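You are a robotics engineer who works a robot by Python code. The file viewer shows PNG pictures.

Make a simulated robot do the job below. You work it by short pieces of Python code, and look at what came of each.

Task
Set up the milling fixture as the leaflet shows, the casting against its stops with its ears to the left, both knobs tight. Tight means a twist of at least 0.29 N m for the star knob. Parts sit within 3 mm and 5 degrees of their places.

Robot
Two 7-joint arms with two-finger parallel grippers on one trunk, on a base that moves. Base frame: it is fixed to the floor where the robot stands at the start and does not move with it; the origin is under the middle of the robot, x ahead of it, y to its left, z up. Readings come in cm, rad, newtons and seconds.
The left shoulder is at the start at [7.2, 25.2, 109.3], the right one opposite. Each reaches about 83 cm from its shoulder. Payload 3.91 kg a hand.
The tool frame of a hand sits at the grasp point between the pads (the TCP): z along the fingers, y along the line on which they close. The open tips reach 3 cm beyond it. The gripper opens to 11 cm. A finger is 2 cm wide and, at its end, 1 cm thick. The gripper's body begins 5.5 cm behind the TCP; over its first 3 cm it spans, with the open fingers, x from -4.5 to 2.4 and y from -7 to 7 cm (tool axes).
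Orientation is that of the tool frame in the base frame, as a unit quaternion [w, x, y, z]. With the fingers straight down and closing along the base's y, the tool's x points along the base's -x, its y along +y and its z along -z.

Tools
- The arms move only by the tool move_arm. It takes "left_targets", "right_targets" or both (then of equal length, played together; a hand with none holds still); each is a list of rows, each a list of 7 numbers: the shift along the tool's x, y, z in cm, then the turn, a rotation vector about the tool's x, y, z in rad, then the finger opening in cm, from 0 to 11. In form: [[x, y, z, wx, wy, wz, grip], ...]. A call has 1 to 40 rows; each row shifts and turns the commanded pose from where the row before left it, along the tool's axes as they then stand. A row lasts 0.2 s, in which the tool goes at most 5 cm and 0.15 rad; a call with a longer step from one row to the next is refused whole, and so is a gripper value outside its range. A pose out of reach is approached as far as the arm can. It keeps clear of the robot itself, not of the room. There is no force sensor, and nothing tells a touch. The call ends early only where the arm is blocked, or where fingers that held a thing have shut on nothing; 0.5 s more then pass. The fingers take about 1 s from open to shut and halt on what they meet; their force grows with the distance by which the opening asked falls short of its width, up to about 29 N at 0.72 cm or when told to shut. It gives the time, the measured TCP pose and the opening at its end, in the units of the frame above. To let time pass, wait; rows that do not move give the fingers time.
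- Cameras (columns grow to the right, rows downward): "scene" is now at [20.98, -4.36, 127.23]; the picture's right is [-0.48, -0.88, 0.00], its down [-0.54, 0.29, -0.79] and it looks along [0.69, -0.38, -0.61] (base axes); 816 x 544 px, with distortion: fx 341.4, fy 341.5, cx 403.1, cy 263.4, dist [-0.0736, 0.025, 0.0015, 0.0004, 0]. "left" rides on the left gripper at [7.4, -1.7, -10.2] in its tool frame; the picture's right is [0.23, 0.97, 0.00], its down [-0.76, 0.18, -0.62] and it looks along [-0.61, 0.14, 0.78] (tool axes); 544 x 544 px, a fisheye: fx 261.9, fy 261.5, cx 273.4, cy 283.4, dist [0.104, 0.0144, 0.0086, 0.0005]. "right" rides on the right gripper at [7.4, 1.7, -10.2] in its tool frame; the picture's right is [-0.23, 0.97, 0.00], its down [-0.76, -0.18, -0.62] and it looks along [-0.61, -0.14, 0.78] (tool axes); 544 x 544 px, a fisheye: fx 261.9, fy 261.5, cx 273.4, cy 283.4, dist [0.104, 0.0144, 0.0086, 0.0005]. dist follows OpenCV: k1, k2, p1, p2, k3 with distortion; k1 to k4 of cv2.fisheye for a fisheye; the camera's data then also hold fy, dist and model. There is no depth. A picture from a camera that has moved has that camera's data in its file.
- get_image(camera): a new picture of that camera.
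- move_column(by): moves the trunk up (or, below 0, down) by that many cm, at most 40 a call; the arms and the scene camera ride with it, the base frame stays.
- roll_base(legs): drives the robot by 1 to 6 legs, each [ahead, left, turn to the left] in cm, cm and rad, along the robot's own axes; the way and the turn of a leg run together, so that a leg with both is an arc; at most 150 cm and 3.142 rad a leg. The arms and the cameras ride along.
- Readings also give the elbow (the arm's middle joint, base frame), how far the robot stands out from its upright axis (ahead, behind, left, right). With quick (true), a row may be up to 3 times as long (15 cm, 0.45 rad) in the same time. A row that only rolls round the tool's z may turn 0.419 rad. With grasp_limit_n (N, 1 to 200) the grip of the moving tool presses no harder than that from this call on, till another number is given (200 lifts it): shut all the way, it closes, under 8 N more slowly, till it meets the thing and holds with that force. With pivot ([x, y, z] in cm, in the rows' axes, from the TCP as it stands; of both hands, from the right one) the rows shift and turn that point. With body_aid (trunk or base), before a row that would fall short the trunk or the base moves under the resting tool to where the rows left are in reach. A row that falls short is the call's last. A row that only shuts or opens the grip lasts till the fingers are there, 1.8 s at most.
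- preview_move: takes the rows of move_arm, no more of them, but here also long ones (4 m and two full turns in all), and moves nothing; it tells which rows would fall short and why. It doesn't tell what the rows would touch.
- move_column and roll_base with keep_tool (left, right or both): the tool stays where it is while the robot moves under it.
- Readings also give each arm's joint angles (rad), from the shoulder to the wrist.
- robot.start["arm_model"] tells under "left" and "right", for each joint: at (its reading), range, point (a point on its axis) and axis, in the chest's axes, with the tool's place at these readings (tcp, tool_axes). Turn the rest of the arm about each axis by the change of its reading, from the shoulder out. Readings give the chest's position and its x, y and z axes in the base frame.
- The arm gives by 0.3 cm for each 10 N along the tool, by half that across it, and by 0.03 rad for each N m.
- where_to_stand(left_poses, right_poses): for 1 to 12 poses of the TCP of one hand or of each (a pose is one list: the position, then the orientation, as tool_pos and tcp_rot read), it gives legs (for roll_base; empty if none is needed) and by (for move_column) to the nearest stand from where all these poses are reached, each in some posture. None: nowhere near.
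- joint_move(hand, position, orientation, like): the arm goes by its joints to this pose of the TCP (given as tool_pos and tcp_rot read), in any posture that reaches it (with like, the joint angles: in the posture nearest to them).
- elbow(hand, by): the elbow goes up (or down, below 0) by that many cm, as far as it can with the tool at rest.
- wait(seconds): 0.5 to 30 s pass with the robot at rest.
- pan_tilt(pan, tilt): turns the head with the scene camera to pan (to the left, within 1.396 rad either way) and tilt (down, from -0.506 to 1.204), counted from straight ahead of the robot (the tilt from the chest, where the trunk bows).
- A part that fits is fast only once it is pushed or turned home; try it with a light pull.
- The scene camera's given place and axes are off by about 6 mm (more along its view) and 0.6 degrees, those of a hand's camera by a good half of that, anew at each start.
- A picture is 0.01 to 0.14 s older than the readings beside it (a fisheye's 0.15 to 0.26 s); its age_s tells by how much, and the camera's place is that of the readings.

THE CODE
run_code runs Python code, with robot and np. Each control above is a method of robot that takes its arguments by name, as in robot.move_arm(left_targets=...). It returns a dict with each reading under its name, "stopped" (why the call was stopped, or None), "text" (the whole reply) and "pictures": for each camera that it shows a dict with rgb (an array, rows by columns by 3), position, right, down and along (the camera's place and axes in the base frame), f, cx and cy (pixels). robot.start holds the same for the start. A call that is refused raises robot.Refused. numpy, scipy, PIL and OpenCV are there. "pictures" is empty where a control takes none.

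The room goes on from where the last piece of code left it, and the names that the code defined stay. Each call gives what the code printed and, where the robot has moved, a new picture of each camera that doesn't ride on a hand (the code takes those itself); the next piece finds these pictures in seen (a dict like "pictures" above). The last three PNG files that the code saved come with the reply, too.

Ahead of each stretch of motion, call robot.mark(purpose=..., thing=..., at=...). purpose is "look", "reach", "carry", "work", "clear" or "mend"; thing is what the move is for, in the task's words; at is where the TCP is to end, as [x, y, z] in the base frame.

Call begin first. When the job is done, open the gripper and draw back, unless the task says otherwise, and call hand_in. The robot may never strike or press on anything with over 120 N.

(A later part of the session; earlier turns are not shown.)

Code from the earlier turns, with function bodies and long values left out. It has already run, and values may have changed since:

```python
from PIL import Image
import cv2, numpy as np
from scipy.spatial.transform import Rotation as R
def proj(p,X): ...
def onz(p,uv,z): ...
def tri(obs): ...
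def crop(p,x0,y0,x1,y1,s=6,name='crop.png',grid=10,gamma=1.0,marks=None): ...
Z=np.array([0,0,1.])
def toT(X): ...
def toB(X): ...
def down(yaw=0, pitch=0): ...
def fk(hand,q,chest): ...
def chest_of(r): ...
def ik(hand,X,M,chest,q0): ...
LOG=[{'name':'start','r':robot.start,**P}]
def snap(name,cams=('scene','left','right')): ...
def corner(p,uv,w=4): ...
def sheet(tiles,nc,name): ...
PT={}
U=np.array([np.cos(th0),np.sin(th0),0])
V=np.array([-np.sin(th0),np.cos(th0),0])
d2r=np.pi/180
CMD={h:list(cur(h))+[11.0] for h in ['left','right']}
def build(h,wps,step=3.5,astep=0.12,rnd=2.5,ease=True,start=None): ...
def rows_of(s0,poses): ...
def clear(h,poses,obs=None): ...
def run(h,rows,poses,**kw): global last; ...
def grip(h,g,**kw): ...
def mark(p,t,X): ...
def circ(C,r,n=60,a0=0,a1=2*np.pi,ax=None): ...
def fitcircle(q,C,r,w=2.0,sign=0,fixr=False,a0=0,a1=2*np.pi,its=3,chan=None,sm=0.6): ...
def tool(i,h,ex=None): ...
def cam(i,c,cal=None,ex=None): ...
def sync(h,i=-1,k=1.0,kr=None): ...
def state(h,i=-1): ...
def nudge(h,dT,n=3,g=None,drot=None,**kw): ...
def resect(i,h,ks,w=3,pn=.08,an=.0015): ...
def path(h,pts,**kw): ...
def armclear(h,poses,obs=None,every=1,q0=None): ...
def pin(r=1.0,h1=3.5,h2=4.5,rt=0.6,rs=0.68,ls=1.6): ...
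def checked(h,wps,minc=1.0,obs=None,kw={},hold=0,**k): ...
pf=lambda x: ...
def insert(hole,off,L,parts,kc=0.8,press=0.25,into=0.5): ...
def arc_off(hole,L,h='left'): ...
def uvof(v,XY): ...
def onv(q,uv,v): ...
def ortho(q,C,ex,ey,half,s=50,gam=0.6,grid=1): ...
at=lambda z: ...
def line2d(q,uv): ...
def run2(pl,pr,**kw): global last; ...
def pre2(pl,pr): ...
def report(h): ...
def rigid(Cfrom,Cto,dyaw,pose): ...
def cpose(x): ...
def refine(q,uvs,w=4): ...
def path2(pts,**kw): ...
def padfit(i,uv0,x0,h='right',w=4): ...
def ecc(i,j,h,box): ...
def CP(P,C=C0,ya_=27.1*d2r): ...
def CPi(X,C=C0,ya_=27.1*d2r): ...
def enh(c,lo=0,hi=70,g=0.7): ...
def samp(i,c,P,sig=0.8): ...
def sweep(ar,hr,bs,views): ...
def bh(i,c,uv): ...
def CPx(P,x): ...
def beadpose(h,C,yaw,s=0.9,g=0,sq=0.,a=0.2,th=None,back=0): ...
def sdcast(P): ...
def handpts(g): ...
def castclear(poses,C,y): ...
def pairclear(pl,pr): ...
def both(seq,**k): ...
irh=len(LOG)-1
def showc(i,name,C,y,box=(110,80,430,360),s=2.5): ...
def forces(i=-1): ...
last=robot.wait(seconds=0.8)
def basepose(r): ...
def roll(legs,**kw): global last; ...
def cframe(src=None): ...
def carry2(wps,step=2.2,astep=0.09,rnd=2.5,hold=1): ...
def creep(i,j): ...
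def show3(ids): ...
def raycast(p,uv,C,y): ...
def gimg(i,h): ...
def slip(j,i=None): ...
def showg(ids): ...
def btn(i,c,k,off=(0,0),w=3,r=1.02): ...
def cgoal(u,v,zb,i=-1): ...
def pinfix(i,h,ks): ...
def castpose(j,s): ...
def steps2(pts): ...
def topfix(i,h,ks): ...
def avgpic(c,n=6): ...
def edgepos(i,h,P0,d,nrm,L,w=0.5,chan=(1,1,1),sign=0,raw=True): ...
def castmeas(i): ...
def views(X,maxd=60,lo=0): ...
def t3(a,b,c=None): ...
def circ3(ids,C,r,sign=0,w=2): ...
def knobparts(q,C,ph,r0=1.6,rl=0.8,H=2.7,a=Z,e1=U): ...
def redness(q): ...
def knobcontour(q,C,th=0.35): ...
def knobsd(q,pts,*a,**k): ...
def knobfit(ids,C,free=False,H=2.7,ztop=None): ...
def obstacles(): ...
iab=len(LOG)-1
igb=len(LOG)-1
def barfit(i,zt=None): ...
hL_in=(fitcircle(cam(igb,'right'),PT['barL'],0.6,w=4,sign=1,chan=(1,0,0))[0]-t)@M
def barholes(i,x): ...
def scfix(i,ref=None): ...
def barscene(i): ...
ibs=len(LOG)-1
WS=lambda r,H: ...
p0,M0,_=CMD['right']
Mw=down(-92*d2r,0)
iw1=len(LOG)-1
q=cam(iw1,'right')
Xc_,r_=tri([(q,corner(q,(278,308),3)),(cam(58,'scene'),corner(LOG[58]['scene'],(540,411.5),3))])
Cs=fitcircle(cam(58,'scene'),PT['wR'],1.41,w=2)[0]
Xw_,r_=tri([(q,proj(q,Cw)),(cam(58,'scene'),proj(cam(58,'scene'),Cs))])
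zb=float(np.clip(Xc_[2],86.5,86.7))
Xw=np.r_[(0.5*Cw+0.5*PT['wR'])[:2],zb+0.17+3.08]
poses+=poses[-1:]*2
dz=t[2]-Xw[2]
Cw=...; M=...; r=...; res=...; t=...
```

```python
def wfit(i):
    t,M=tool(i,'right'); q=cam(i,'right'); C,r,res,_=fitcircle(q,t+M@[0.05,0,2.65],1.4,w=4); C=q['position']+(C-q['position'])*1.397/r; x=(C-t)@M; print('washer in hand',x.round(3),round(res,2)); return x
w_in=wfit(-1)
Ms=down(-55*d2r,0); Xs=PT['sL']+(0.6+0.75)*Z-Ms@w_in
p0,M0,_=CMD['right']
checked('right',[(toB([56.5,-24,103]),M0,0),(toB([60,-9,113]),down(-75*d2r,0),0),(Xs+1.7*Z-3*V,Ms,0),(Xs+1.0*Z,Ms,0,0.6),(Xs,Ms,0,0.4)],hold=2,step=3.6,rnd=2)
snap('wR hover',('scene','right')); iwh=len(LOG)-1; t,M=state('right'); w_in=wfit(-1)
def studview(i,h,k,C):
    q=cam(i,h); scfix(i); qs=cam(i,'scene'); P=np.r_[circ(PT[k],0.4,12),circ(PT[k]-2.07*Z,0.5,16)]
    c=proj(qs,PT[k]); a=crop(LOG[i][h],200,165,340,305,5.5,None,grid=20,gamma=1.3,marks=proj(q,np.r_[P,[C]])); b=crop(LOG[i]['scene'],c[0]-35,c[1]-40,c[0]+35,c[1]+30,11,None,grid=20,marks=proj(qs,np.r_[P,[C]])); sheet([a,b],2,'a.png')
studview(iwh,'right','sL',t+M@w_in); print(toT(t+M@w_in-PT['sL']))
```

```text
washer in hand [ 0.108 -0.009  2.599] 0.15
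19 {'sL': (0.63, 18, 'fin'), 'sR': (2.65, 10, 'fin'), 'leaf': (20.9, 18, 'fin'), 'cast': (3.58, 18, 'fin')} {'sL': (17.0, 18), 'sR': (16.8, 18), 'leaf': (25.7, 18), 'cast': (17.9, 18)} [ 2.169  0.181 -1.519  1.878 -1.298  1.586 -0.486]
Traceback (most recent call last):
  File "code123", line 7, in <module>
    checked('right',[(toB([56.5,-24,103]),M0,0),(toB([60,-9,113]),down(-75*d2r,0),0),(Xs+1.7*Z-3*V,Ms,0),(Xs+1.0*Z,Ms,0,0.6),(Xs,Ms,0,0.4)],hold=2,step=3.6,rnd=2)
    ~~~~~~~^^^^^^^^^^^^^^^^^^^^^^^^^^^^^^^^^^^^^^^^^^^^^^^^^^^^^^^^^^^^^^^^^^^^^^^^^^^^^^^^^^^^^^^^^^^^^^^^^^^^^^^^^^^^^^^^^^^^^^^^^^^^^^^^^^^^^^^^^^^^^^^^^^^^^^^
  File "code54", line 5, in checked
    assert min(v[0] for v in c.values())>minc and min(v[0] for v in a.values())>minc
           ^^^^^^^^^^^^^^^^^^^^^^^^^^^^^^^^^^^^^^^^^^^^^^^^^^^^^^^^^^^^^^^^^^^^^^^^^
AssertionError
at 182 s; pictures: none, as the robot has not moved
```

```python
checked('right',[(toB([56.5,-24,103]),M0,0),(toB([60,-9,113]),down(-75*d2r,0),0),(Xs+1.7*Z-3*V,Ms,0),(Xs+1.0*Z,Ms,0,0.6),(Xs,Ms,0,0.4)],minc=0.4,hold=2,step=3.6,rnd=2)
snap('wR hover',('scene','right')); iwh=len(LOG)-1; t,M=state('right'); w_in=wfit(-1)
def studview(i,h,k,C):
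    q=cam(i,h); scfix(i); qs=cam(i,'scene'); P=np.r_[circ(PT[k],0.4,12),circ(PT[k]-2.07*Z,0.5,16)]
    c=proj(qs,PT[k]).astype(int); a=crop(LOG[i][h],200,165,340,305,5.5,None,grid=20,gamma=1.3,marks=proj(q,np.r_[P,[C]])); b=crop(LOG[i]['scene'],c[0]-35,c[1]-40,c[0]+35,c[1]+30,11,None,grid=20,marks=proj(qs,np.r_[P,[C]])); sheet([a,b],2,'a.png')
studview(iwh,'right','sL',t+M@w_in); print(toT(t+M@w_in-PT['sL']))
```

```text
19 {'sL': (0.63, 18, 'fin'), 'sR': (2.65, 10, 'fin'), 'leaf': (20.9, 18, 'fin'), 'cast': (3.58, 18, 'fin')} {'sL': (17.0, 18), 'sR': (16.8, 18), 'leaf': (25.7, 18), 'cast': (17.9, 18)} [ 2.169  0.181 -1.519  1.878 -1.298  1.586 -0.486]
right t 186.3 tcp(T) [ 63.445  15.797 111.2  ] err [-0.098 -0.116  0.215] rot err mrad [ 4.  -0.6 -5.9] gap 2.66 stopped None q [2.274, 0.187, -1.618, 1.881, -1.222, 1.48, -0.515]
est [ 63.468  15.764 111.221] est-cmd [-0.075 -0.15   0.236] [ 3.313  0.207 -6.686]
washer in hand [ 0.044 -0.014  2.718] 0.19
scfix 13 [ 0.022 -0.017  0.01   0.001  0.001 -0.   ] 0.31
[-0.043 -0.197  1.468]
at 186 s; pictures: scene, a.png
```

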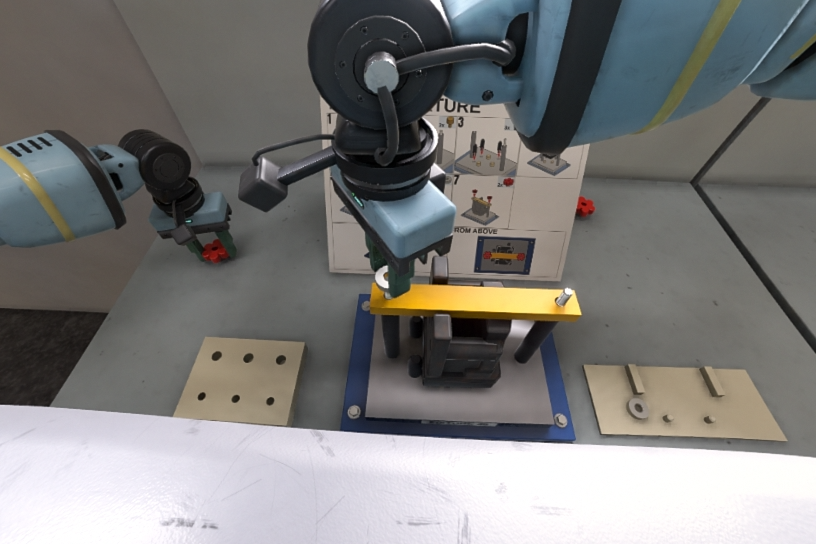

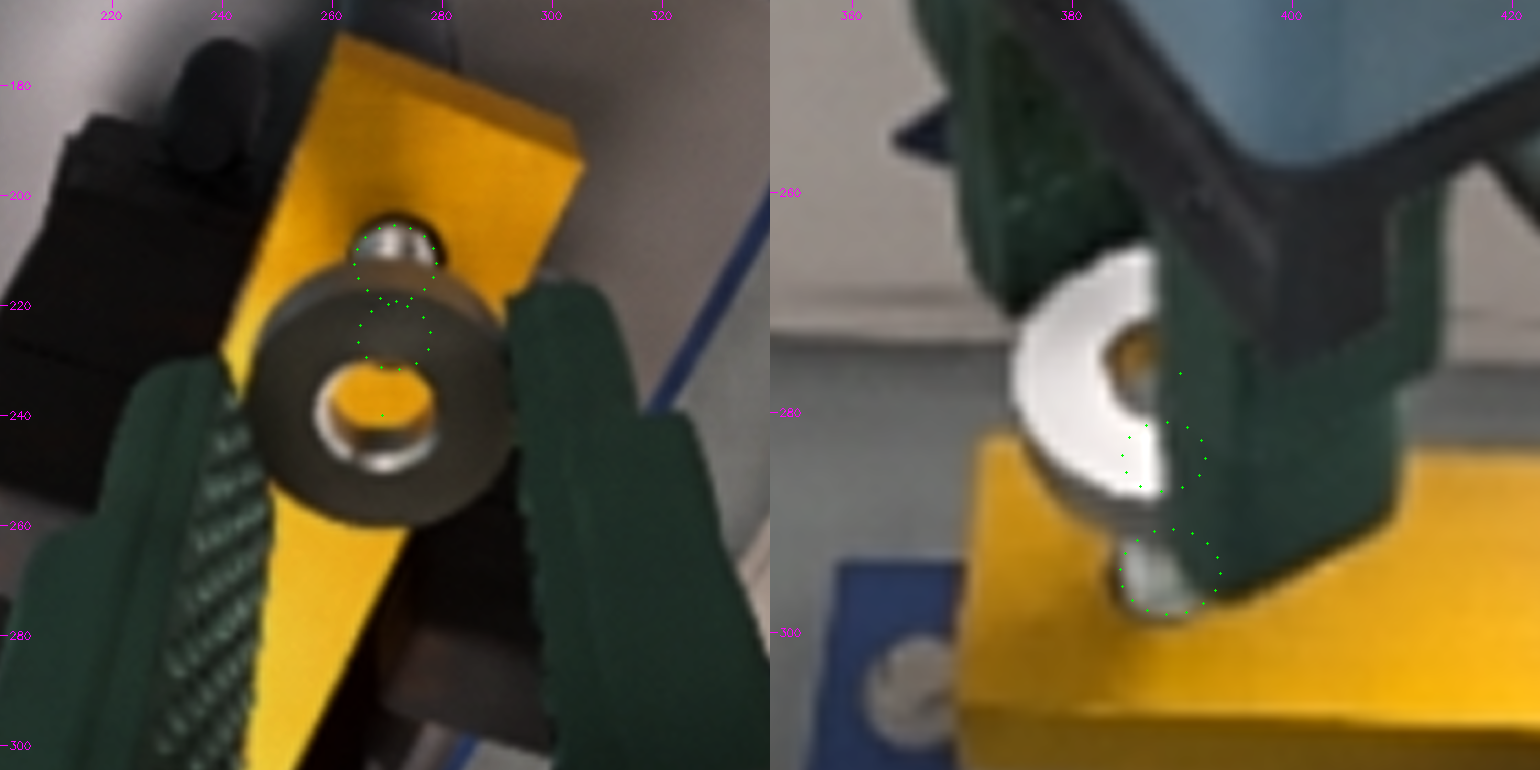

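```python
def wlower(du,dv,name,zin=2.6):
    i0=len(LOG)-1; z0=CMD['right'][0][2]; d1=107.04-0.5+zin+0.75-z0
    path('right',[(du,dv,d1*f) for f in (0.25,0.55,0.8,1,1)]); snap(name+' mouth',('right',)); t,M=state('right')
    cc,d=ecc(i0,-1,'right',(252,240,290,264)); print('washer shift in hand',cc,d)
    if np.linalg.norm(d)<1.2 and t[2]-CMD['right'][0][2]<0.3:
        d2=104.95+zin+0.75+0.03-CMD['right'][0][2]
        path('right',[(0,0,d2*f) for f in (0.25,0.6,0.88,1,1)]); snap(name+' home',('right','scene')); state('right')
    sheet([crop(LOG[i]['right'],200,170,340,300,3.8,None,grid=20,gamma=0.8) for i in range(i0,len(LOG))],len(LOG)-i0,'b.png')
wlower(0.02,0.06,'wR')
```

```text
right t 187.4 tcp(T) [ 63.612  15.875 110.08 ] err [ 0.049 -0.099  0.19 ] rot err mrad [ 6.2  1.1 -5.9] gap 2.65 stopped None q [2.255, 0.183, -1.634, 1.887, -1.244, 1.464, -0.511]
est [ 63.576  15.873 110.061] est-cmd [ 0.012 -0.1    0.171] [ 5.109  1.741 -5.473]
washer shift in hand 0.8498615360046655 [ 0.143 -0.072]
right t 188.6 tcp(T) [ 63.49  15.87 108.55] err [-0.073 -0.104  0.22 ] rot err mrad [ 8.5  2.7 -5.9] gap 2.65 stopped None q [2.243, 0.182, -1.669, 1.899, -1.265, 1.428, -0.508]
est [ 63.526  15.855 108.636] est-cmd [-0.037 -0.119  0.306] [ 6.351  2.685 -5.473]
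at 189 s; pictures: scene, b.png
```

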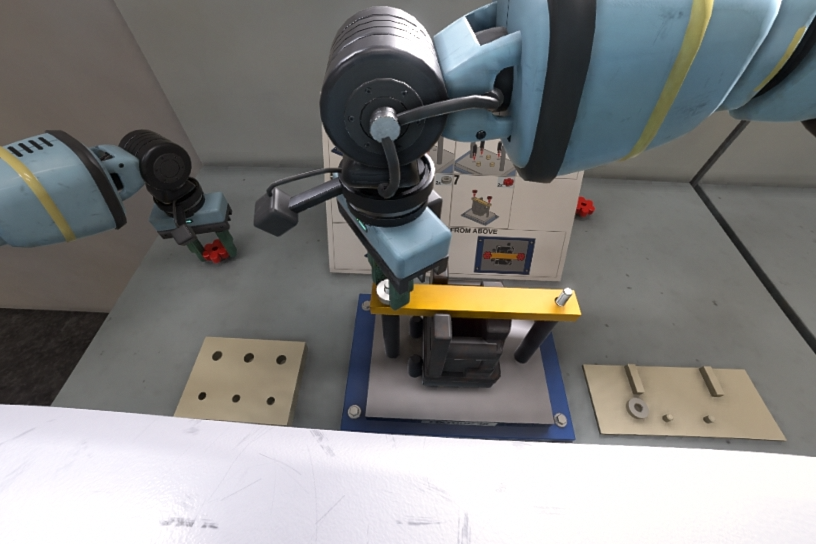

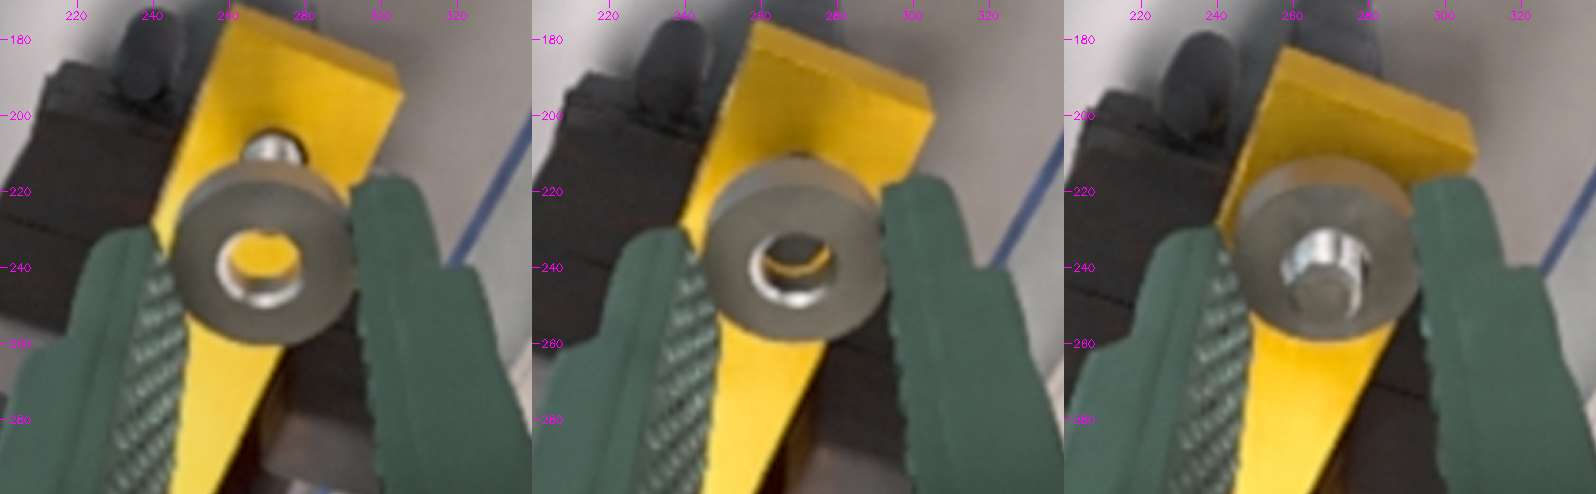

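```python
p0,M0,_=CMD['right']; Mw=down(-22*d2r,0); Xw=np.r_[PT['wL'][:2],89.95]
mark('clear','first washer',p0); grip('right',3.8)
mark('reach','second washer',Xw)
checked('right',[(p0+4.0*Z,M0,3.8,0.7),(toB([59,-6,112.3]),down(-35*d2r,0),3.8),(toB([57.3,-16,104]),Mw,3.8),(Xw+5*Z,Mw,3.8),(Xw+2.5*Z,Mw,3.8,0.7)],minc=0.6,hold=2,step=3.8,rnd=2)
snap('above wL',('scene','right')); iw2=len(LOG)-1; state('right')
Cw,r,res,_=fitcircle(cam(-1,'right'),np.r_[PT['wL'][:2],87.4],1.4,w=3,sign=0); print(toT(Cw),r,res)
crop(LOG[-1]['scene'],360,240,620,400,5,'a.png',gamma=0.7,grid=20)
crop(LOG[-1]['right'],150,130,400,330,4,'b.png',grid=20,marks=proj(cam(-1,'right'),circ(Cw,r,16)));
```

```text
right t 189.4 tcp(T) [ 63.506  15.718 108.69 ] err [-0.058 -0.256  0.36 ] rot err mrad [ 6.8  5.  -5.9] gap 3.79 stopped None q [2.243, 0.185, -1.669, 1.902, -1.265, 1.428, -0.508]
16 {'sL': (-0.55, 0, 'fin'), 'sR': (2.24, 7, 'fin'), 'leaf': (19.1, 15, 'fin'), 'cast': (2.04, 0, 'fin')} {'sL': (16.1, 0), 'sR': (12.7, 13), 'leaf': (24.8, 15), 'cast': (17.0, 0)} [ 0.925  1.385 -0.885  2.449 -1.891  1.51  -1.755]
Traceback (most recent call last):
  File "code126", line 5, in <module>
    checked('right',[(p0+4.0*Z,M0,3.8,0.7),(toB([59,-6,112.3]),down(-35*d2r,0),3.8),(toB([57.3,-16,104]),Mw,3.8),(Xw+5*Z,Mw,3.8),(Xw+2.5*Z,Mw,3.8,0.7)],minc=0.6,hold=2,step=3.8,rnd=2)
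    ~~~~~~~^^^^^^^^^^^^^^^^^^^^^^^^^^^^^^^^^^^^^^^^^^^^^^^^^^^^^^^^^^^^^^^^^^^^^^^^^^^^^^^^^^^^^^^^^^^^^^^^^^^^^^^^^^^^^^^^^^^^^^^^^^^^^^^^^^^^^^^^^^^^^^^^^^^^^^^^^^^^^^^^^^^^^^^^^^^^
  File "code54", line 5, in checked
    assert min(v[0] for v in c.values())>minc and min(v[0] for v in a.values())>minc
           ^^^^^^^^^^^^^^^^^^^^^^^^^^^^^^^^^^^^^^^^^^^^^^^^^^^^^^^^^^^^^^^^^^^^^^^^^
AssertionError
at 189 s; pictures: scene
```

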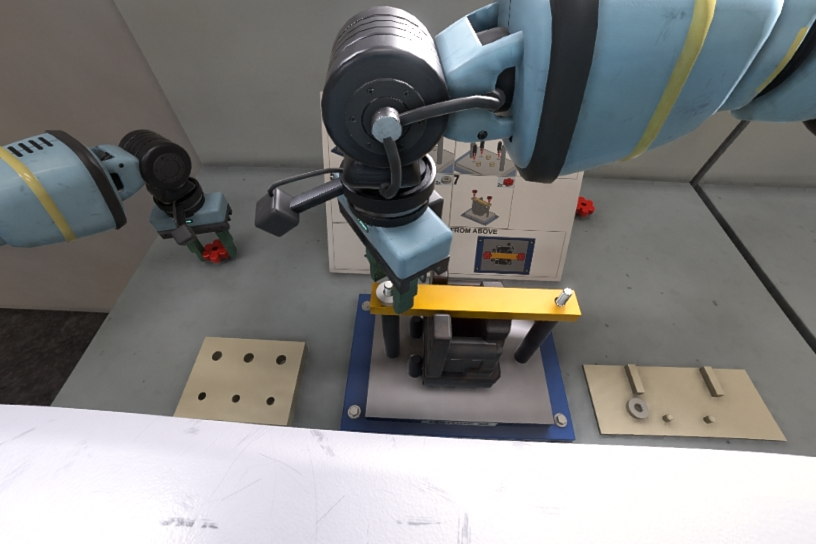

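```python
_obs1=obstacles
def obstacles():
    o=_obs1(); o['bar']=np.array([[*toB([63.5+a,v,104.7]),0.3] for a in (-1.35,1.35) for v in np.linspace(-4.75,17.75,16)]); return o
wv=[(p0+4.0*Z,M0,3.8,0.7),(toB([62,-7,112.5]),down(-35*d2r,0),3.8),(toB([61,-18,104]),Mw,3.8),(Xw+5.5*Z+0.8*U,Mw,3.8),(Xw+2.5*Z,Mw,3.8,0.7)]
rows,poses=build('right',wv,step=3.8,rnd=2)
print([toT(p[0]).round(1).tolist() for p in poses[:5]],clear('right',poses[2:]),armclear('right',poses))
print(robot.preview_move(right_targets=rows_of(CMD['right'],poses+[(Xw,Mw,3.8)]))['text'])
```

```text
[[63.6, 16.0, 109.1], [63.6, 15.9, 111.4], [63.4, 13.6, 112.3], [63.2, 10.0, 112.4], [62.9, 6.3, 112.4]] {'sL': (2.14, 0, 'fin'), 'sR': (1.89, 6, 'fin'), 'leaf': (18.89, 12, 'fin'), 'cast': (3.86, 0, 'fin'), 'bar': (2.89, 7, 'fin')} ({'sL': (16.0, 0), 'sR': (13.2, 14), 'leaf': (24.8, 16), 'cast': (17.0, 0), 'bar': (11.9, 16)}, array([ 1.886,  1.416, -1.908,  2.449, -1.853,  1.348, -1.704]))
every row is in reach
at 189 s; pictures: scene
```

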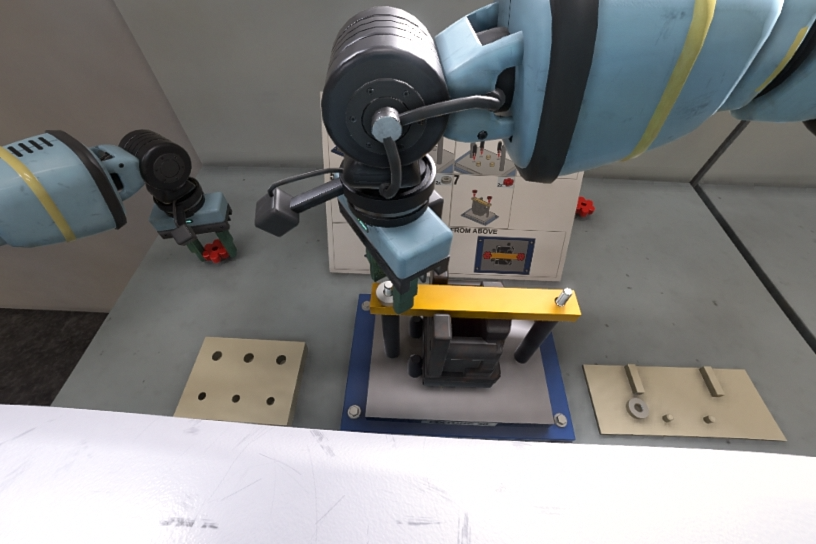

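```python
poses+=poses[-1:]*2
run('right',rows_of(CMD['right'],poses),poses)
snap('above wL',('scene','right')); iw2=len(LOG)-1; state('right')
Cw,r,res,_=fitcircle(cam(-1,'right'),np.r_[PT['wL'][:2],87.4],1.4,w=4,sign=0); print(toT(Cw),r,res)
crop(LOG[-1]['scene'],360,240,620,400,5,'a.png',gamma=0.7,grid=20)
crop(LOG[-1]['right'],150,130,400,330,4,'b.png',grid=20,marks=proj(cam(-1,'right'),circ(Cw,r,16)));
```

```text
right t 193.2 tcp(T) [ 56.951 -19.576  92.56 ] err [-0.129 -0.026  0.11 ] rot err mrad [ 0.   0.  -5.8] gap 3.79 stopped None q [1.833, 1.426, -1.834, 2.457, -1.847, 1.365, -1.702]
est [ 56.987 -19.571  92.577] est-cmd [-0.093 -0.021  0.127] [ 0.534 -0.536 -5.633]
[ 57.069 -19.515  87.4  ] 1.4058767565814796 0.19290771863161424
at 193 s; pictures: scene, a.png, b.png
```

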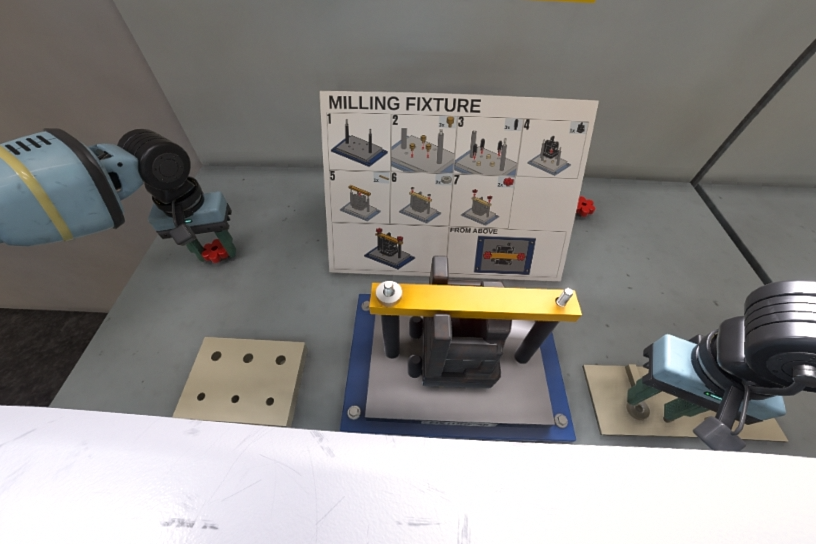

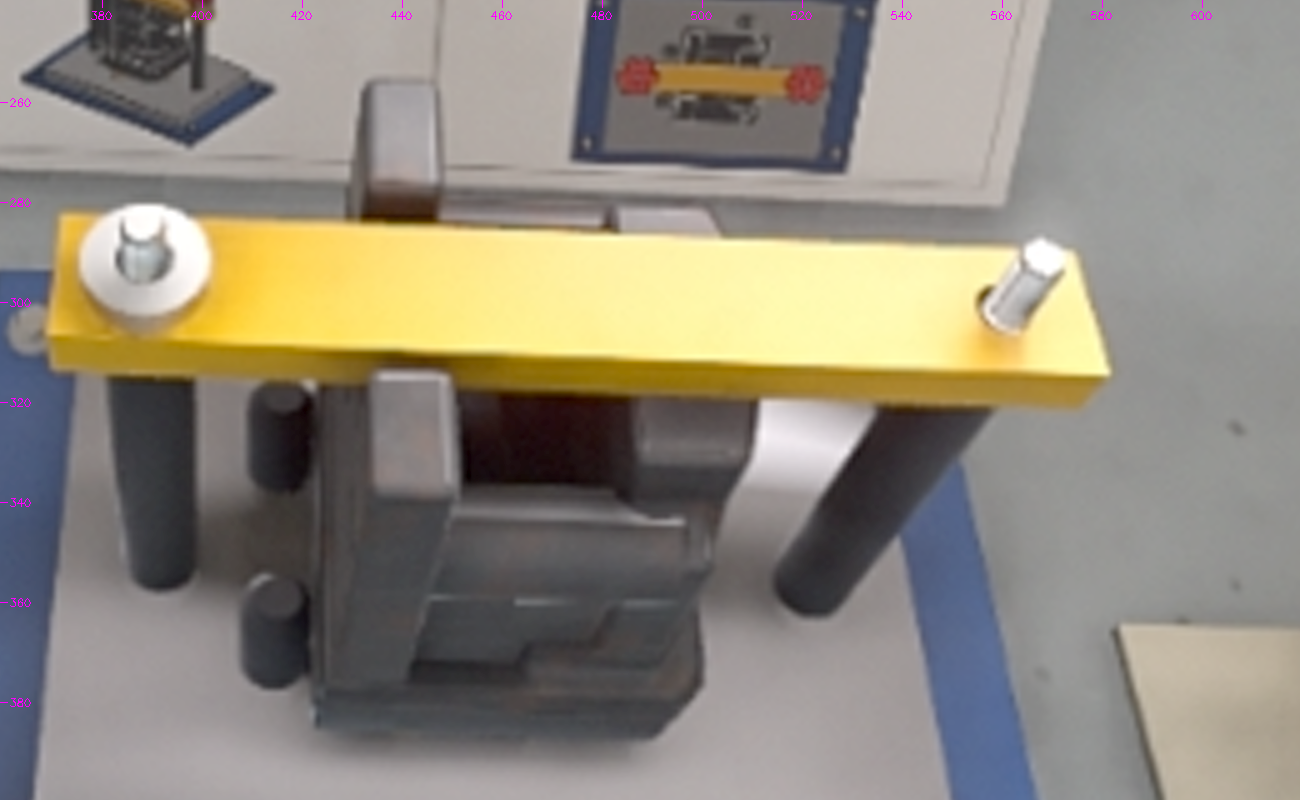

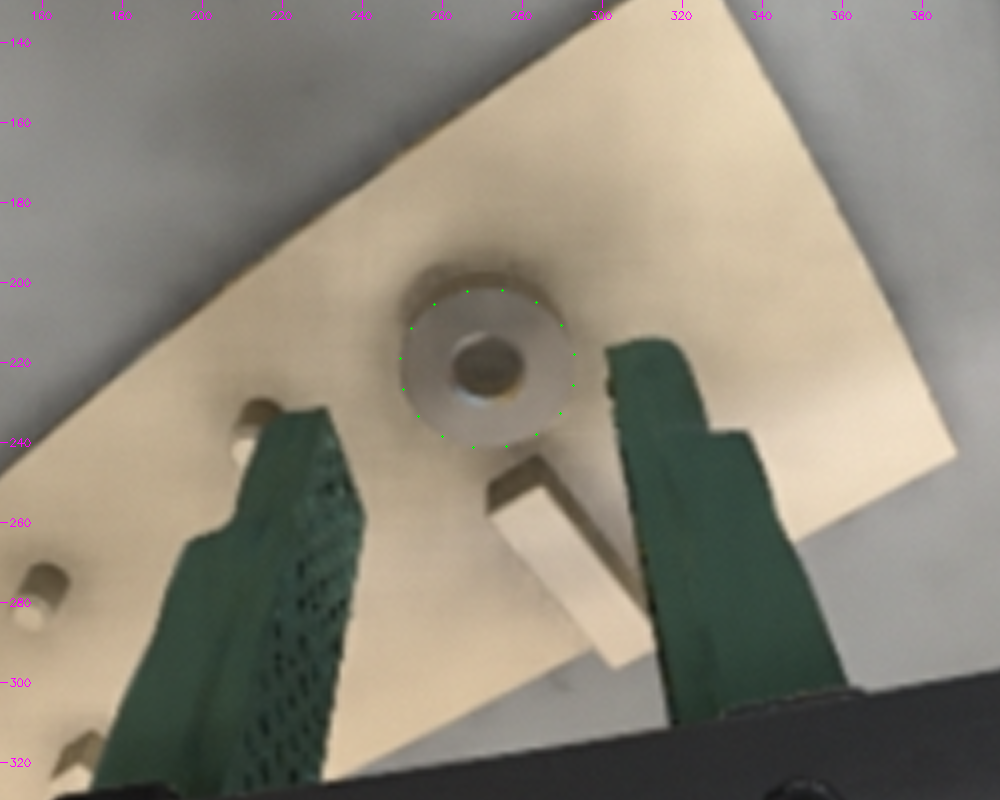

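```python
Xw=np.r_[(0.5*Cw+0.5*PT['wL'])[:2],89.95]; sync('right',k=0.6)
poses=build('right',[(Xw,Mw,3.5)],step=1.3)[1]; poses+=poses[-1:]
run('right',rows_of(CMD['right'],poses),poses); snap('at wL',('right',)); t,M=state('right')
dz=t[2]-Xw[2]; assert -0.15<dz<0.2
grip('right',0); snap('grasp wL',('right',)); t,M=state('right'); igw=len(LOG)-1
Cw,r,res,_=fitcircle(cam(-1,'right'),np.r_[PT['wL'][:2],87.42],1.4,w=4); w_in=(Cw-t)@M; print(toT(Cw),r,res,w_in)
assert 2.5<last['right_finger_gap']<3 and np.abs(w_in[:2]).max()<0.3
mark('carry','second washer onto the right stud',PT['sR']+1.3*Z)
Ms=down(-18*d2r,0); Xs=PT['sR']+(0.55+0.75)*Z-Ms@w_in; p0,M0,_=CMD['right']
wv=[(p0+1.8*Z,M0,0,0.4),(toB([61,-17.5,102]),M0,0),(toB([63,-8,112.6]),Ms,0),(Xs+1.4*Z,Ms,0,0.7),(Xs,Ms,0,0.4)]
print(clear('right',build('right',wv,step=3.4,rnd=1.5)[1][:-3]))
checked('right',wv,minc=0.25,hold=2,step=3.4,rnd=1.5)
snap('wL hover',('scene','right')); iwh2=len(LOG)-1; t,M=state('right'); wfit(-1)
studview(iwh2,'right','sR',t+M@w_in); print(toT(t+M@w_in-PT['sR']))
```

```text
right t 194.5 tcp(T) [ 57.053 -19.611  90.   ] err [-0.022 -0.078  0.05 ] rot err mrad [ 0.3 -2.   5.9] gap 3.49 stopped None q [1.806, 1.396, -1.918, 2.419, -1.927, 1.293, -1.696]
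est [ 56.988 -19.644  90.013] est-cmd [-0.087 -0.112  0.063] [ 1.005 -1.219  4.104]
right t 195.3 tcp(T) [ 57.045 -19.617  90.02 ] err [-0.03  -0.084  0.07 ] rot err mrad [ 0.3 -2.   5.9] gap 2.72 stopped None q [1.806, 1.396, -1.916, 2.419, -1.925, 1.295, -1.696]
est [ 56.99  -19.648  90.038] est-cmd [-0.084 -0.115  0.088] [ 0.626 -0.911  3.797]
[ 57.075 -19.691  87.42 ] 1.410438854130371 0.1938467135679382 [-0.093 -0.01   2.618]
{'sL': (18.47, 10, 'fin'), 'sR': (2.13, 10, 'fin'), 'leaf': (18.61, 3, 'fin'), 'cast': (7.88, 10, 'fin'), 'bar': (3.34, 8, 'fin')}
14 {'sL': (15.56, 13, 'body'), 'sR': (0.61, 13, 'fin'), 'leaf': (18.61, 3, 'fin'), 'cast': (5.13, 13, 'fin'), 'bar': (2.96, 13, 'fin')} {'sL': (23.1, 13), 'sR': (12.3, 3), 'leaf': (23.8, 0), 'cast': (17.5, 0), 'bar': (11.4, 2)} [ 2.217  0.779 -1.582  2.223 -1.27   1.601 -1.391]
right t 198.6 tcp(T) [ 63.29   -3.043 110.86 ] err [-0.162 -0.067 -0.096] rot err mrad [ 2.3 -1.6  2.3] gap 2.72 stopped None q [2.22, 0.785, -1.571, 2.232, -1.264, 1.606, -1.388]
est [ 63.32   -3.046 110.907] est-cmd [-0.132 -0.07  -0.049] [ 2.141 -1.138  1.582]
washer in hand [0.684 0.173 1.439] 0.38
scfix 13 [-0.002  0.003 -0.005 -0.    -0.     0.   ] 0.27
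[-0.129 -0.064  1.251]
at 199 s; pictures: scene, a.png
```

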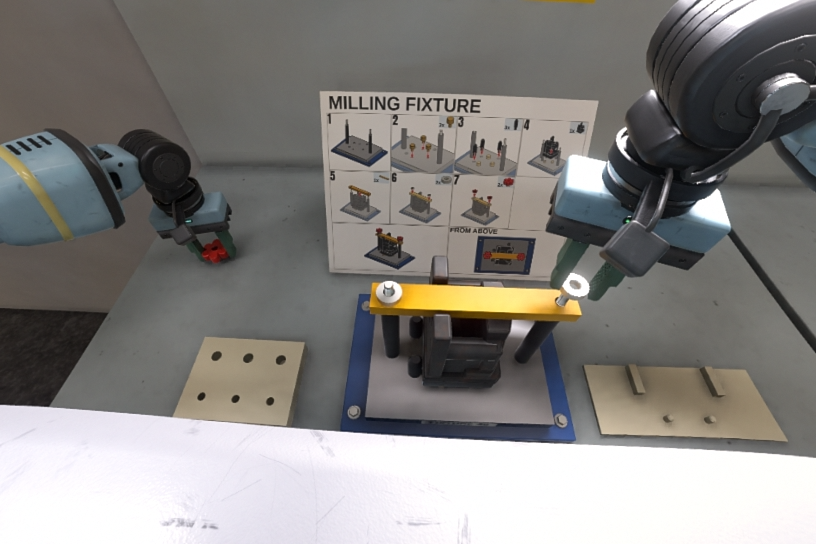

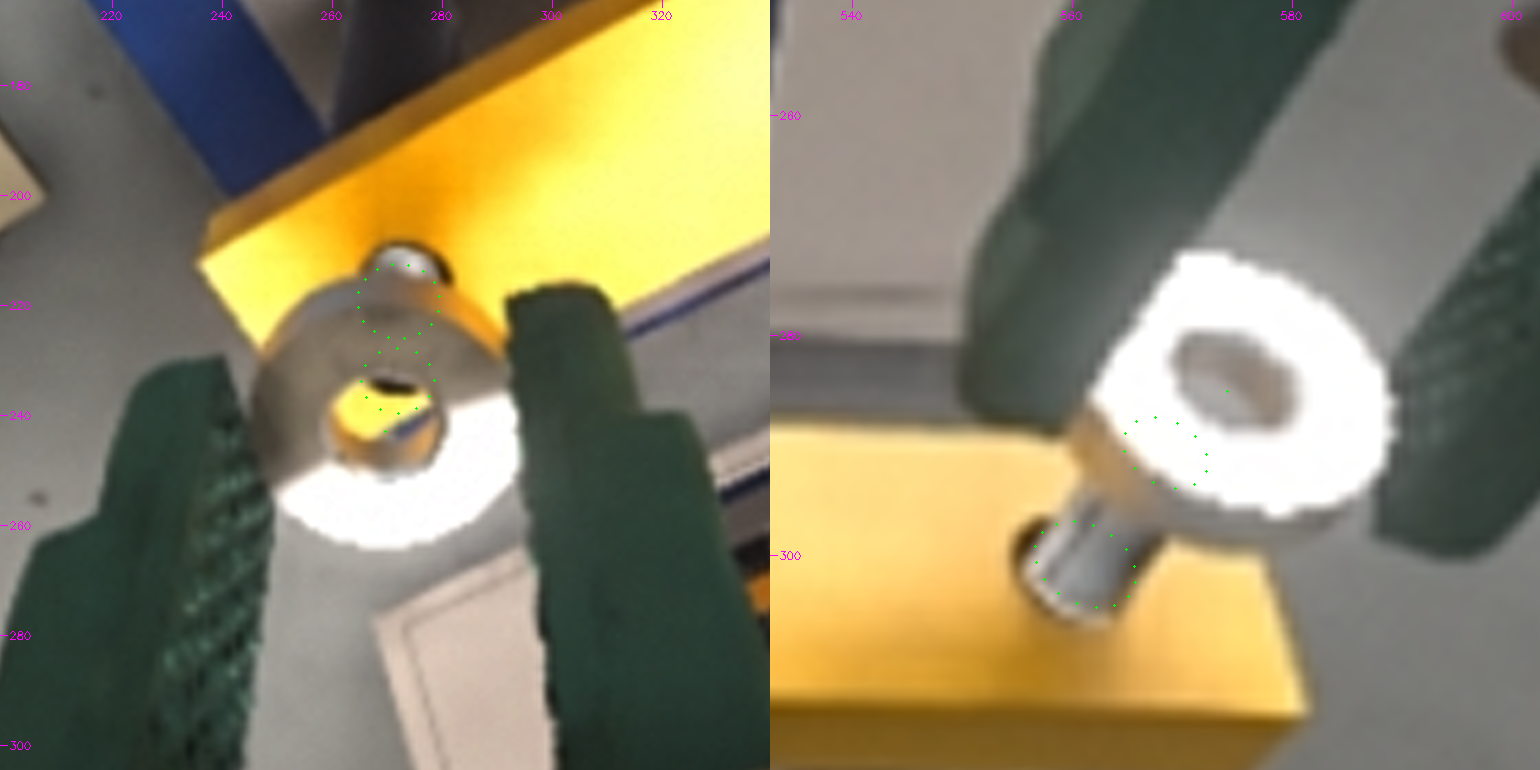

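```python
wlower(-0.07,0.15,'wL',zin=2.58)
```

```text
right t 199.8 tcp(T) [ 63.436  -2.906 110.   ] err [ 0.055 -0.079  0.13 ] rot err mrad [ 2.3 -1.6  2.3] gap 2.72 stopped None q [2.217, 0.778, -1.602, 2.238, -1.285, 1.58, -1.382]
est [ 63.35   -2.886 109.954] est-cmd [-0.031 -0.06   0.084] [ 1.631 -0.548  1.107]
washer shift in hand 0.4132601272655963 [-10.968   0.255]
at 200 s; pictures: scene, b.png
```

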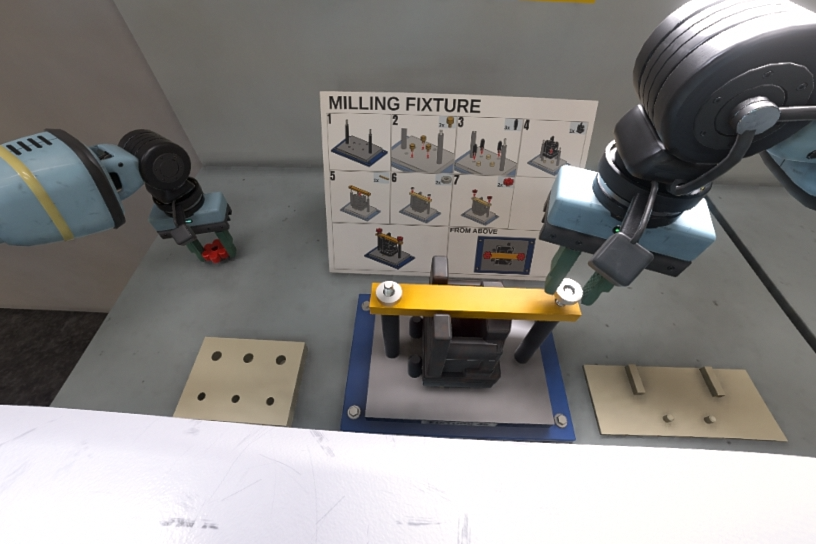

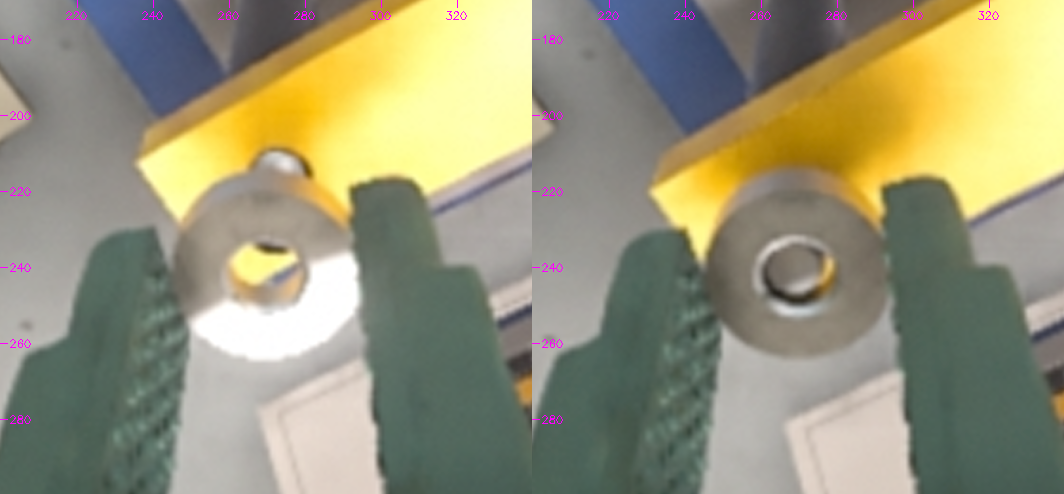

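```python
d2=104.95+2.58+0.75-CMD['right'][0][2]
path('right',[(0,-0.03,d2*f) for f in (0.25,0.6,0.88,1,1)]); snap('wL home',('right',)); t,M=state('right')
assert t[2]-CMD['right'][0][2]<0.4
mark('clear','second washer',t); grip('right',3.8); snap('wL released',('right','scene'))
crop(LOG[-1]['scene'],360,240,620,400,5,'a.png',gamma=0.7,grid=20)
sheet([crop(LOG[i][c],*b,2.0,None,grid=20,gamma=0.7) for i,c,b in [(58,'scene',(300,100,560,300)),(67,'scene',(300,100,560,300)),(48,'right',(284,0,544,200)),(67,'left',(250,0,510,200)),(68,'left',(250,0,510,200)),(irh,'left',(140,0,400,200))]],3,'b.png')
Image.fromarray(np.hstack([enh(LOG[0][c]['rgb'],hi=255,g=0.6) for c in ('scene','right')])).save('c.png')
```

```text
right t 200.9 tcp(T) [ 63.31   -2.889 108.33 ] err [-0.071 -0.033  0.05 ] rot err mrad [ 2.3 -1.6  2.3] gap 2.72 stopped None q [2.183, 0.782, -1.621, 2.253, -1.33, 1.559, -1.375]
est [ 63.37   -2.87  108.291] est-cmd [-0.011 -0.014  0.011] [ 1.88  -0.572  1.963]
right t 201.8 tcp(T) [ 63.304  -2.881 108.33 ] err [-0.077 -0.025  0.05 ] rot err mrad [ 2.3 -1.6  2.3] gap 3.81 stopped None q [2.183, 0.782, -1.621, 2.253, -1.33, 1.559, -1.375]
at 202 s; pictures: scene, a.png, b.png, c.png
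```

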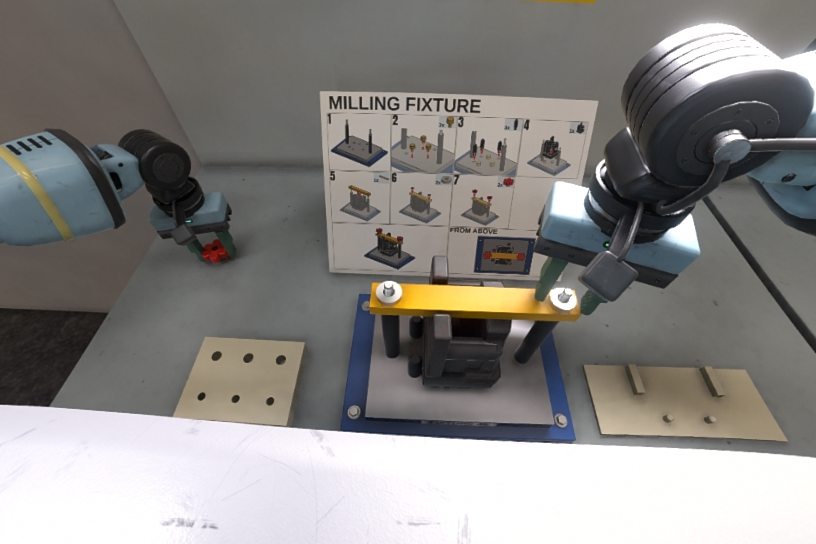

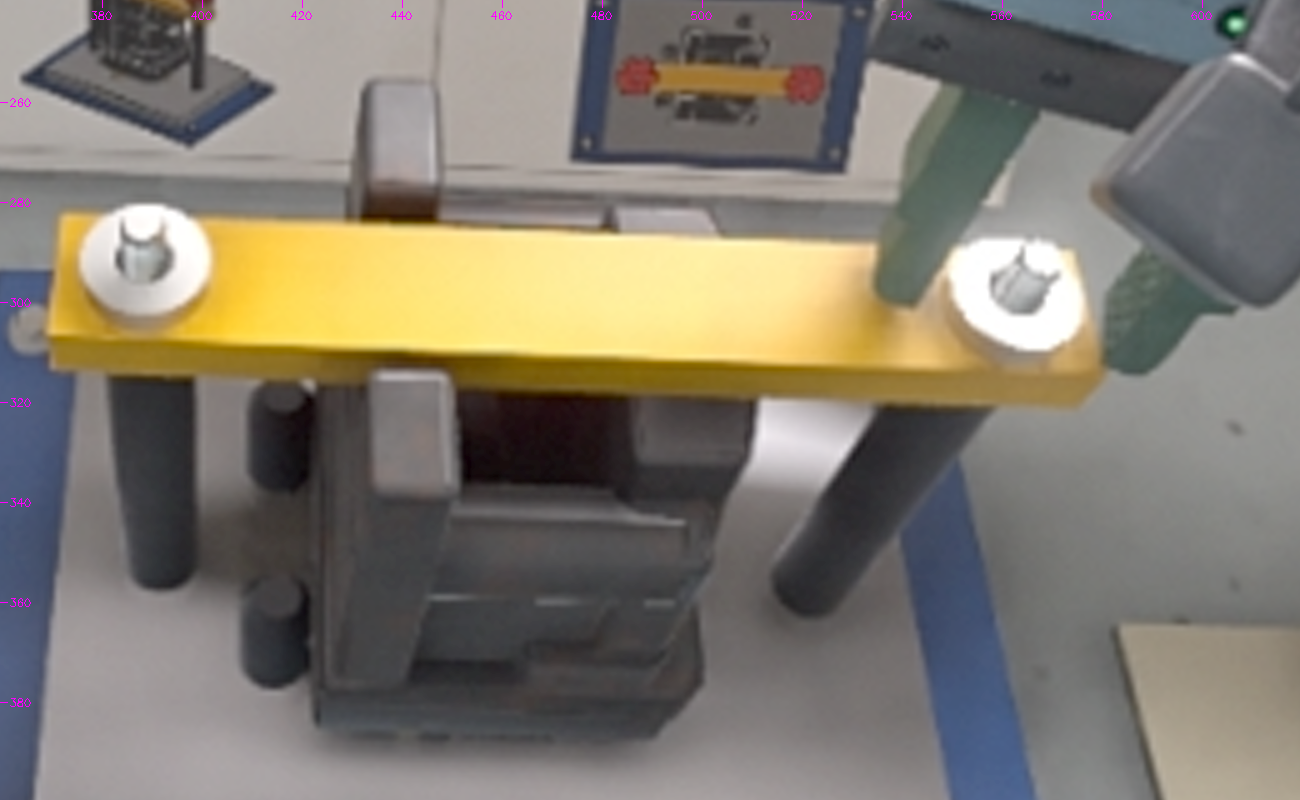

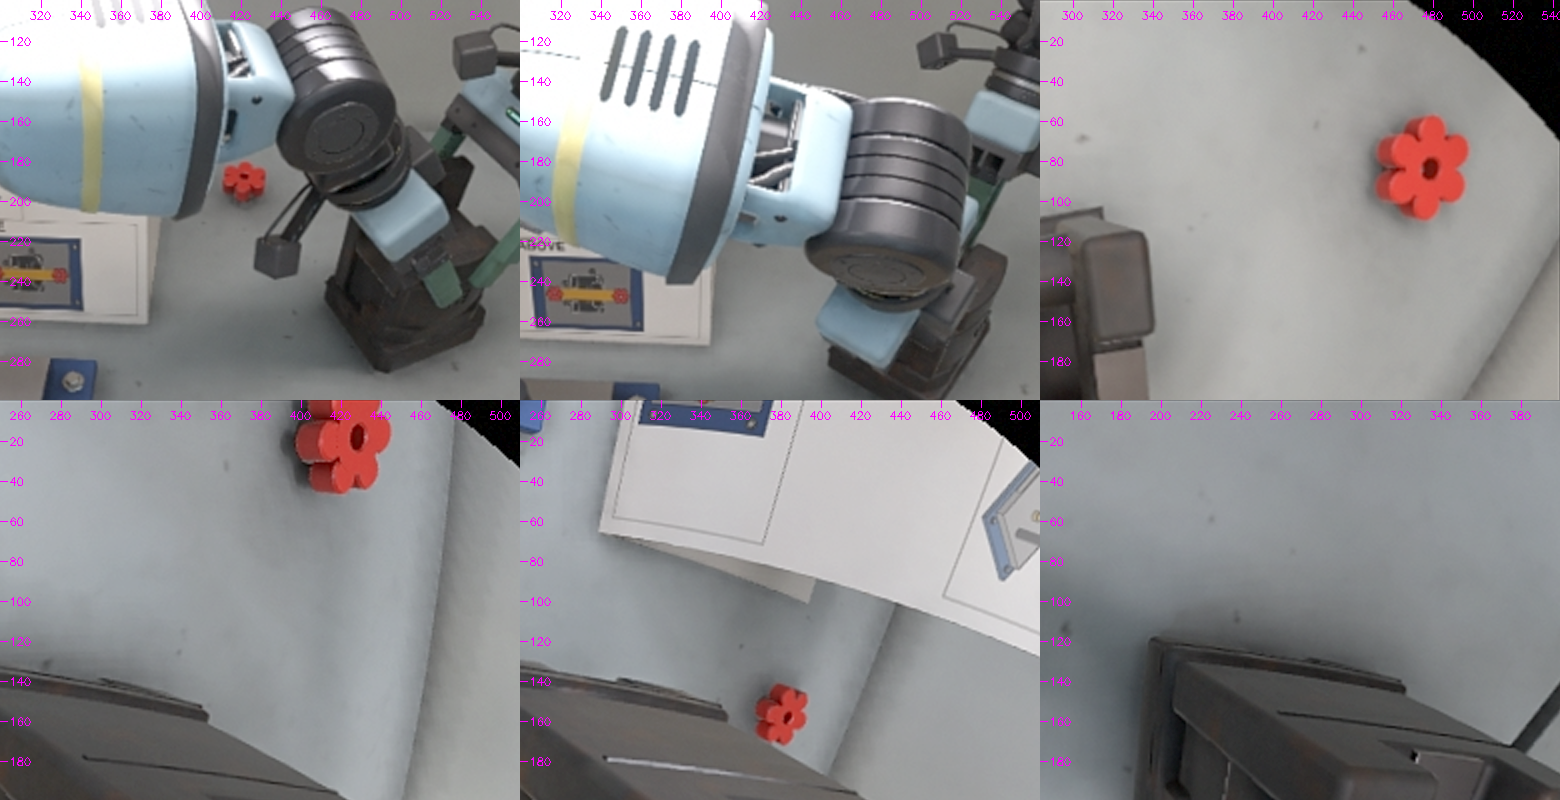

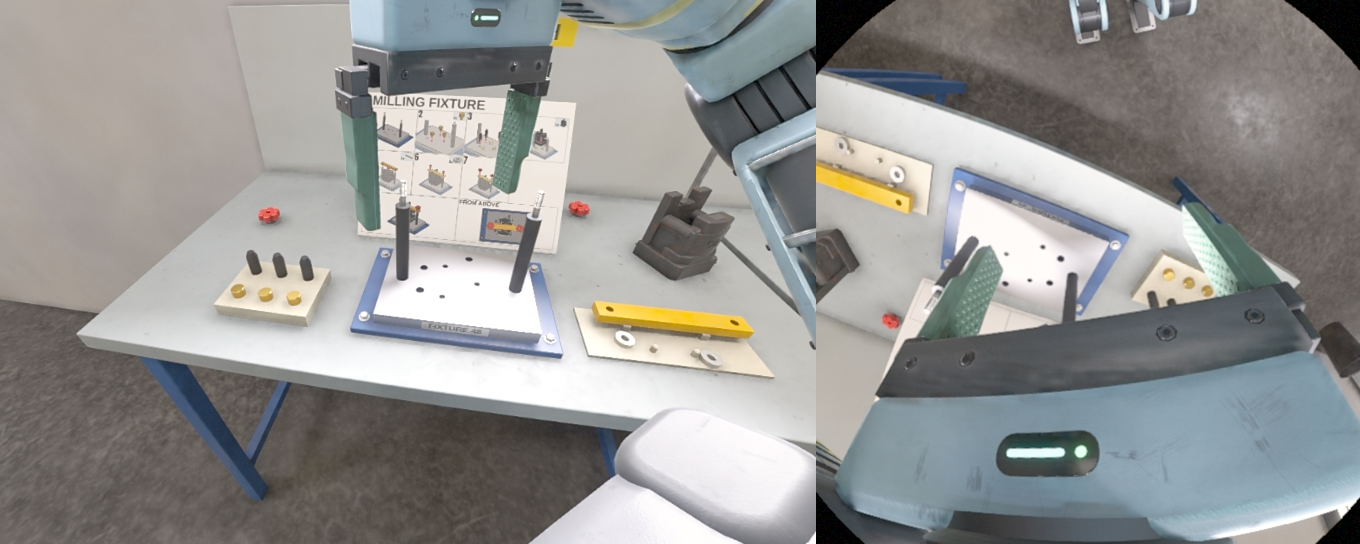

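```python
q=cam(68,'left'); print('wall',toT(onz(q,(420,145),86)),'foot',toT(onz(q,(394,101),86.3)),toT(onz(q,(290,66),86.5)))
qs=cam(iab,'scene'); print('leaf top right',toT(tri([(qs,(598.5,100)),(cam(0,'scene'),(576.5,102))])[0]),'bottom right',toT(tri([(qs,(561,280)),(cam(58,'scene'),(373.5,261))])[0]))
print(robot.where_to_stand(right_poses=[[*(PT['knobR']+1.25*Z),*np.roll(R.from_matrix(down(-3.7*d2r,0)).as_quat(),1)],[*(PT['sR']+4*Z),*np.roll(R.from_matrix(down(0,0)).as_quat(),1)]],left_poses=[[*(PT['sL']+4*Z),*np.roll(R.from_matrix(down(0,0)).as_quat(),1)]]*2)['text'])
cp,ca=chest_of(last); print(toT(np.r_[basepose(last)[:2],0]))
for du,dv in [(5,-6.5),(6,-7)]:
    ch=(cp+toB([du,dv,0]),ca); print(du,dv)
    for h,seq in (('right',[(PT['sR']+4*Z,60),(toB([80,-22,108]),0),(PT['knobR']+6*Z,-3.7),(PT['knobR']+1.25*Z,-3.7)]),('left',[(toB([70,30,112]),40),(PT['sL']+4*Z,60)])):
        q=np.array(last[h+'_joint angles'])
        for X,y in seq:
            q,e=ik(h,X,down(y*d2r,0),ch,q); print(' ',h,toT(X).round(0),y,q.round(2),round(e,2),toT(fk(h,q,ch)[2][3]).round(0))
```

```text
wall [110.796 -18.588  86.   ] foot [ 98.942 -13.28   86.3  ] [ 79.626 -13.442  86.5  ]
leaf top right [ 94.276 -13.501 112.574] bottom right [ 79.239 -13.501  86.744]
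legs: [[0.0, -7.5, 0.0], [0.0, 0.0, 0.524]]
by: -10.0
[28.412 13.864  0.   ]
5 -6.5
  right [ 64.  -3. 111.] 60 [ 2.14  0.57 -1.43  2.3  -1.25  1.64 -2.45] 0.0 [ 66. -34. 127.]
  right [ 80. -22. 108.] 0 [ 2.07  0.96 -1.57  1.85 -1.44  1.67 -2.26] 0.0 [ 58. -44. 123.]
  right [ 98. -22.  95.] -3.7 [ 1.83  0.45 -1.64  0.82 -1.55  1.45 -2.72] 0.0 [ 68. -30. 117.]
  right [ 98. -22.  90.] -3.7 [ 1.76  0.42 -1.65  0.75 -1.56  1.37 -2.75] 0.0 [ 68. -29. 115.]
  left [ 70.  30. 112.] 40 [ 2.21  0.98 -1.53  2.21  1.88 -1.7   1.97] 0.0 [ 58.  58. 126.]
  left [ 63.  16. 111.] 60 [ 2.27  0.54 -1.56  2.29  1.93 -1.51  2.79] 0.0 [ 66.  47. 131.]
6 -7
  right [ 64.  -3. 111.] 60 [ 2.14  0.55 -1.42  2.32 -1.24  1.63 -2.41] 0.0 [ 67. -34. 127.]
  right [ 80. -22. 108.] 0 [ 2.07  0.97 -1.57  1.89 -1.44  1.67 -2.23] 0.0 [ 59. -44. 123.]
  right [ 98. -22.  95.] -3.7 [ 1.84  0.49 -1.65  0.92 -1.56  1.44 -2.66] 0.0 [ 69. -32. 118.]
  right [ 98. -22.  90.] -3.7 [ 1.76  0.46 -1.66  0.85 -1.57  1.37 -2.69] 0.0 [ 69. -31. 115.]
  left [ 70.  30. 112.] 40 [ 2.21  1.   -1.53  2.25  1.89 -1.7   1.98] 0.0 [ 59.  58. 126.]
  left [ 63.  16. 111.] 60 [ 2.28  0.55 -1.56  2.32  1.94 -1.51  2.82] 0.0 [ 67.  47. 131.]
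at 202 s; pictures: scene
```

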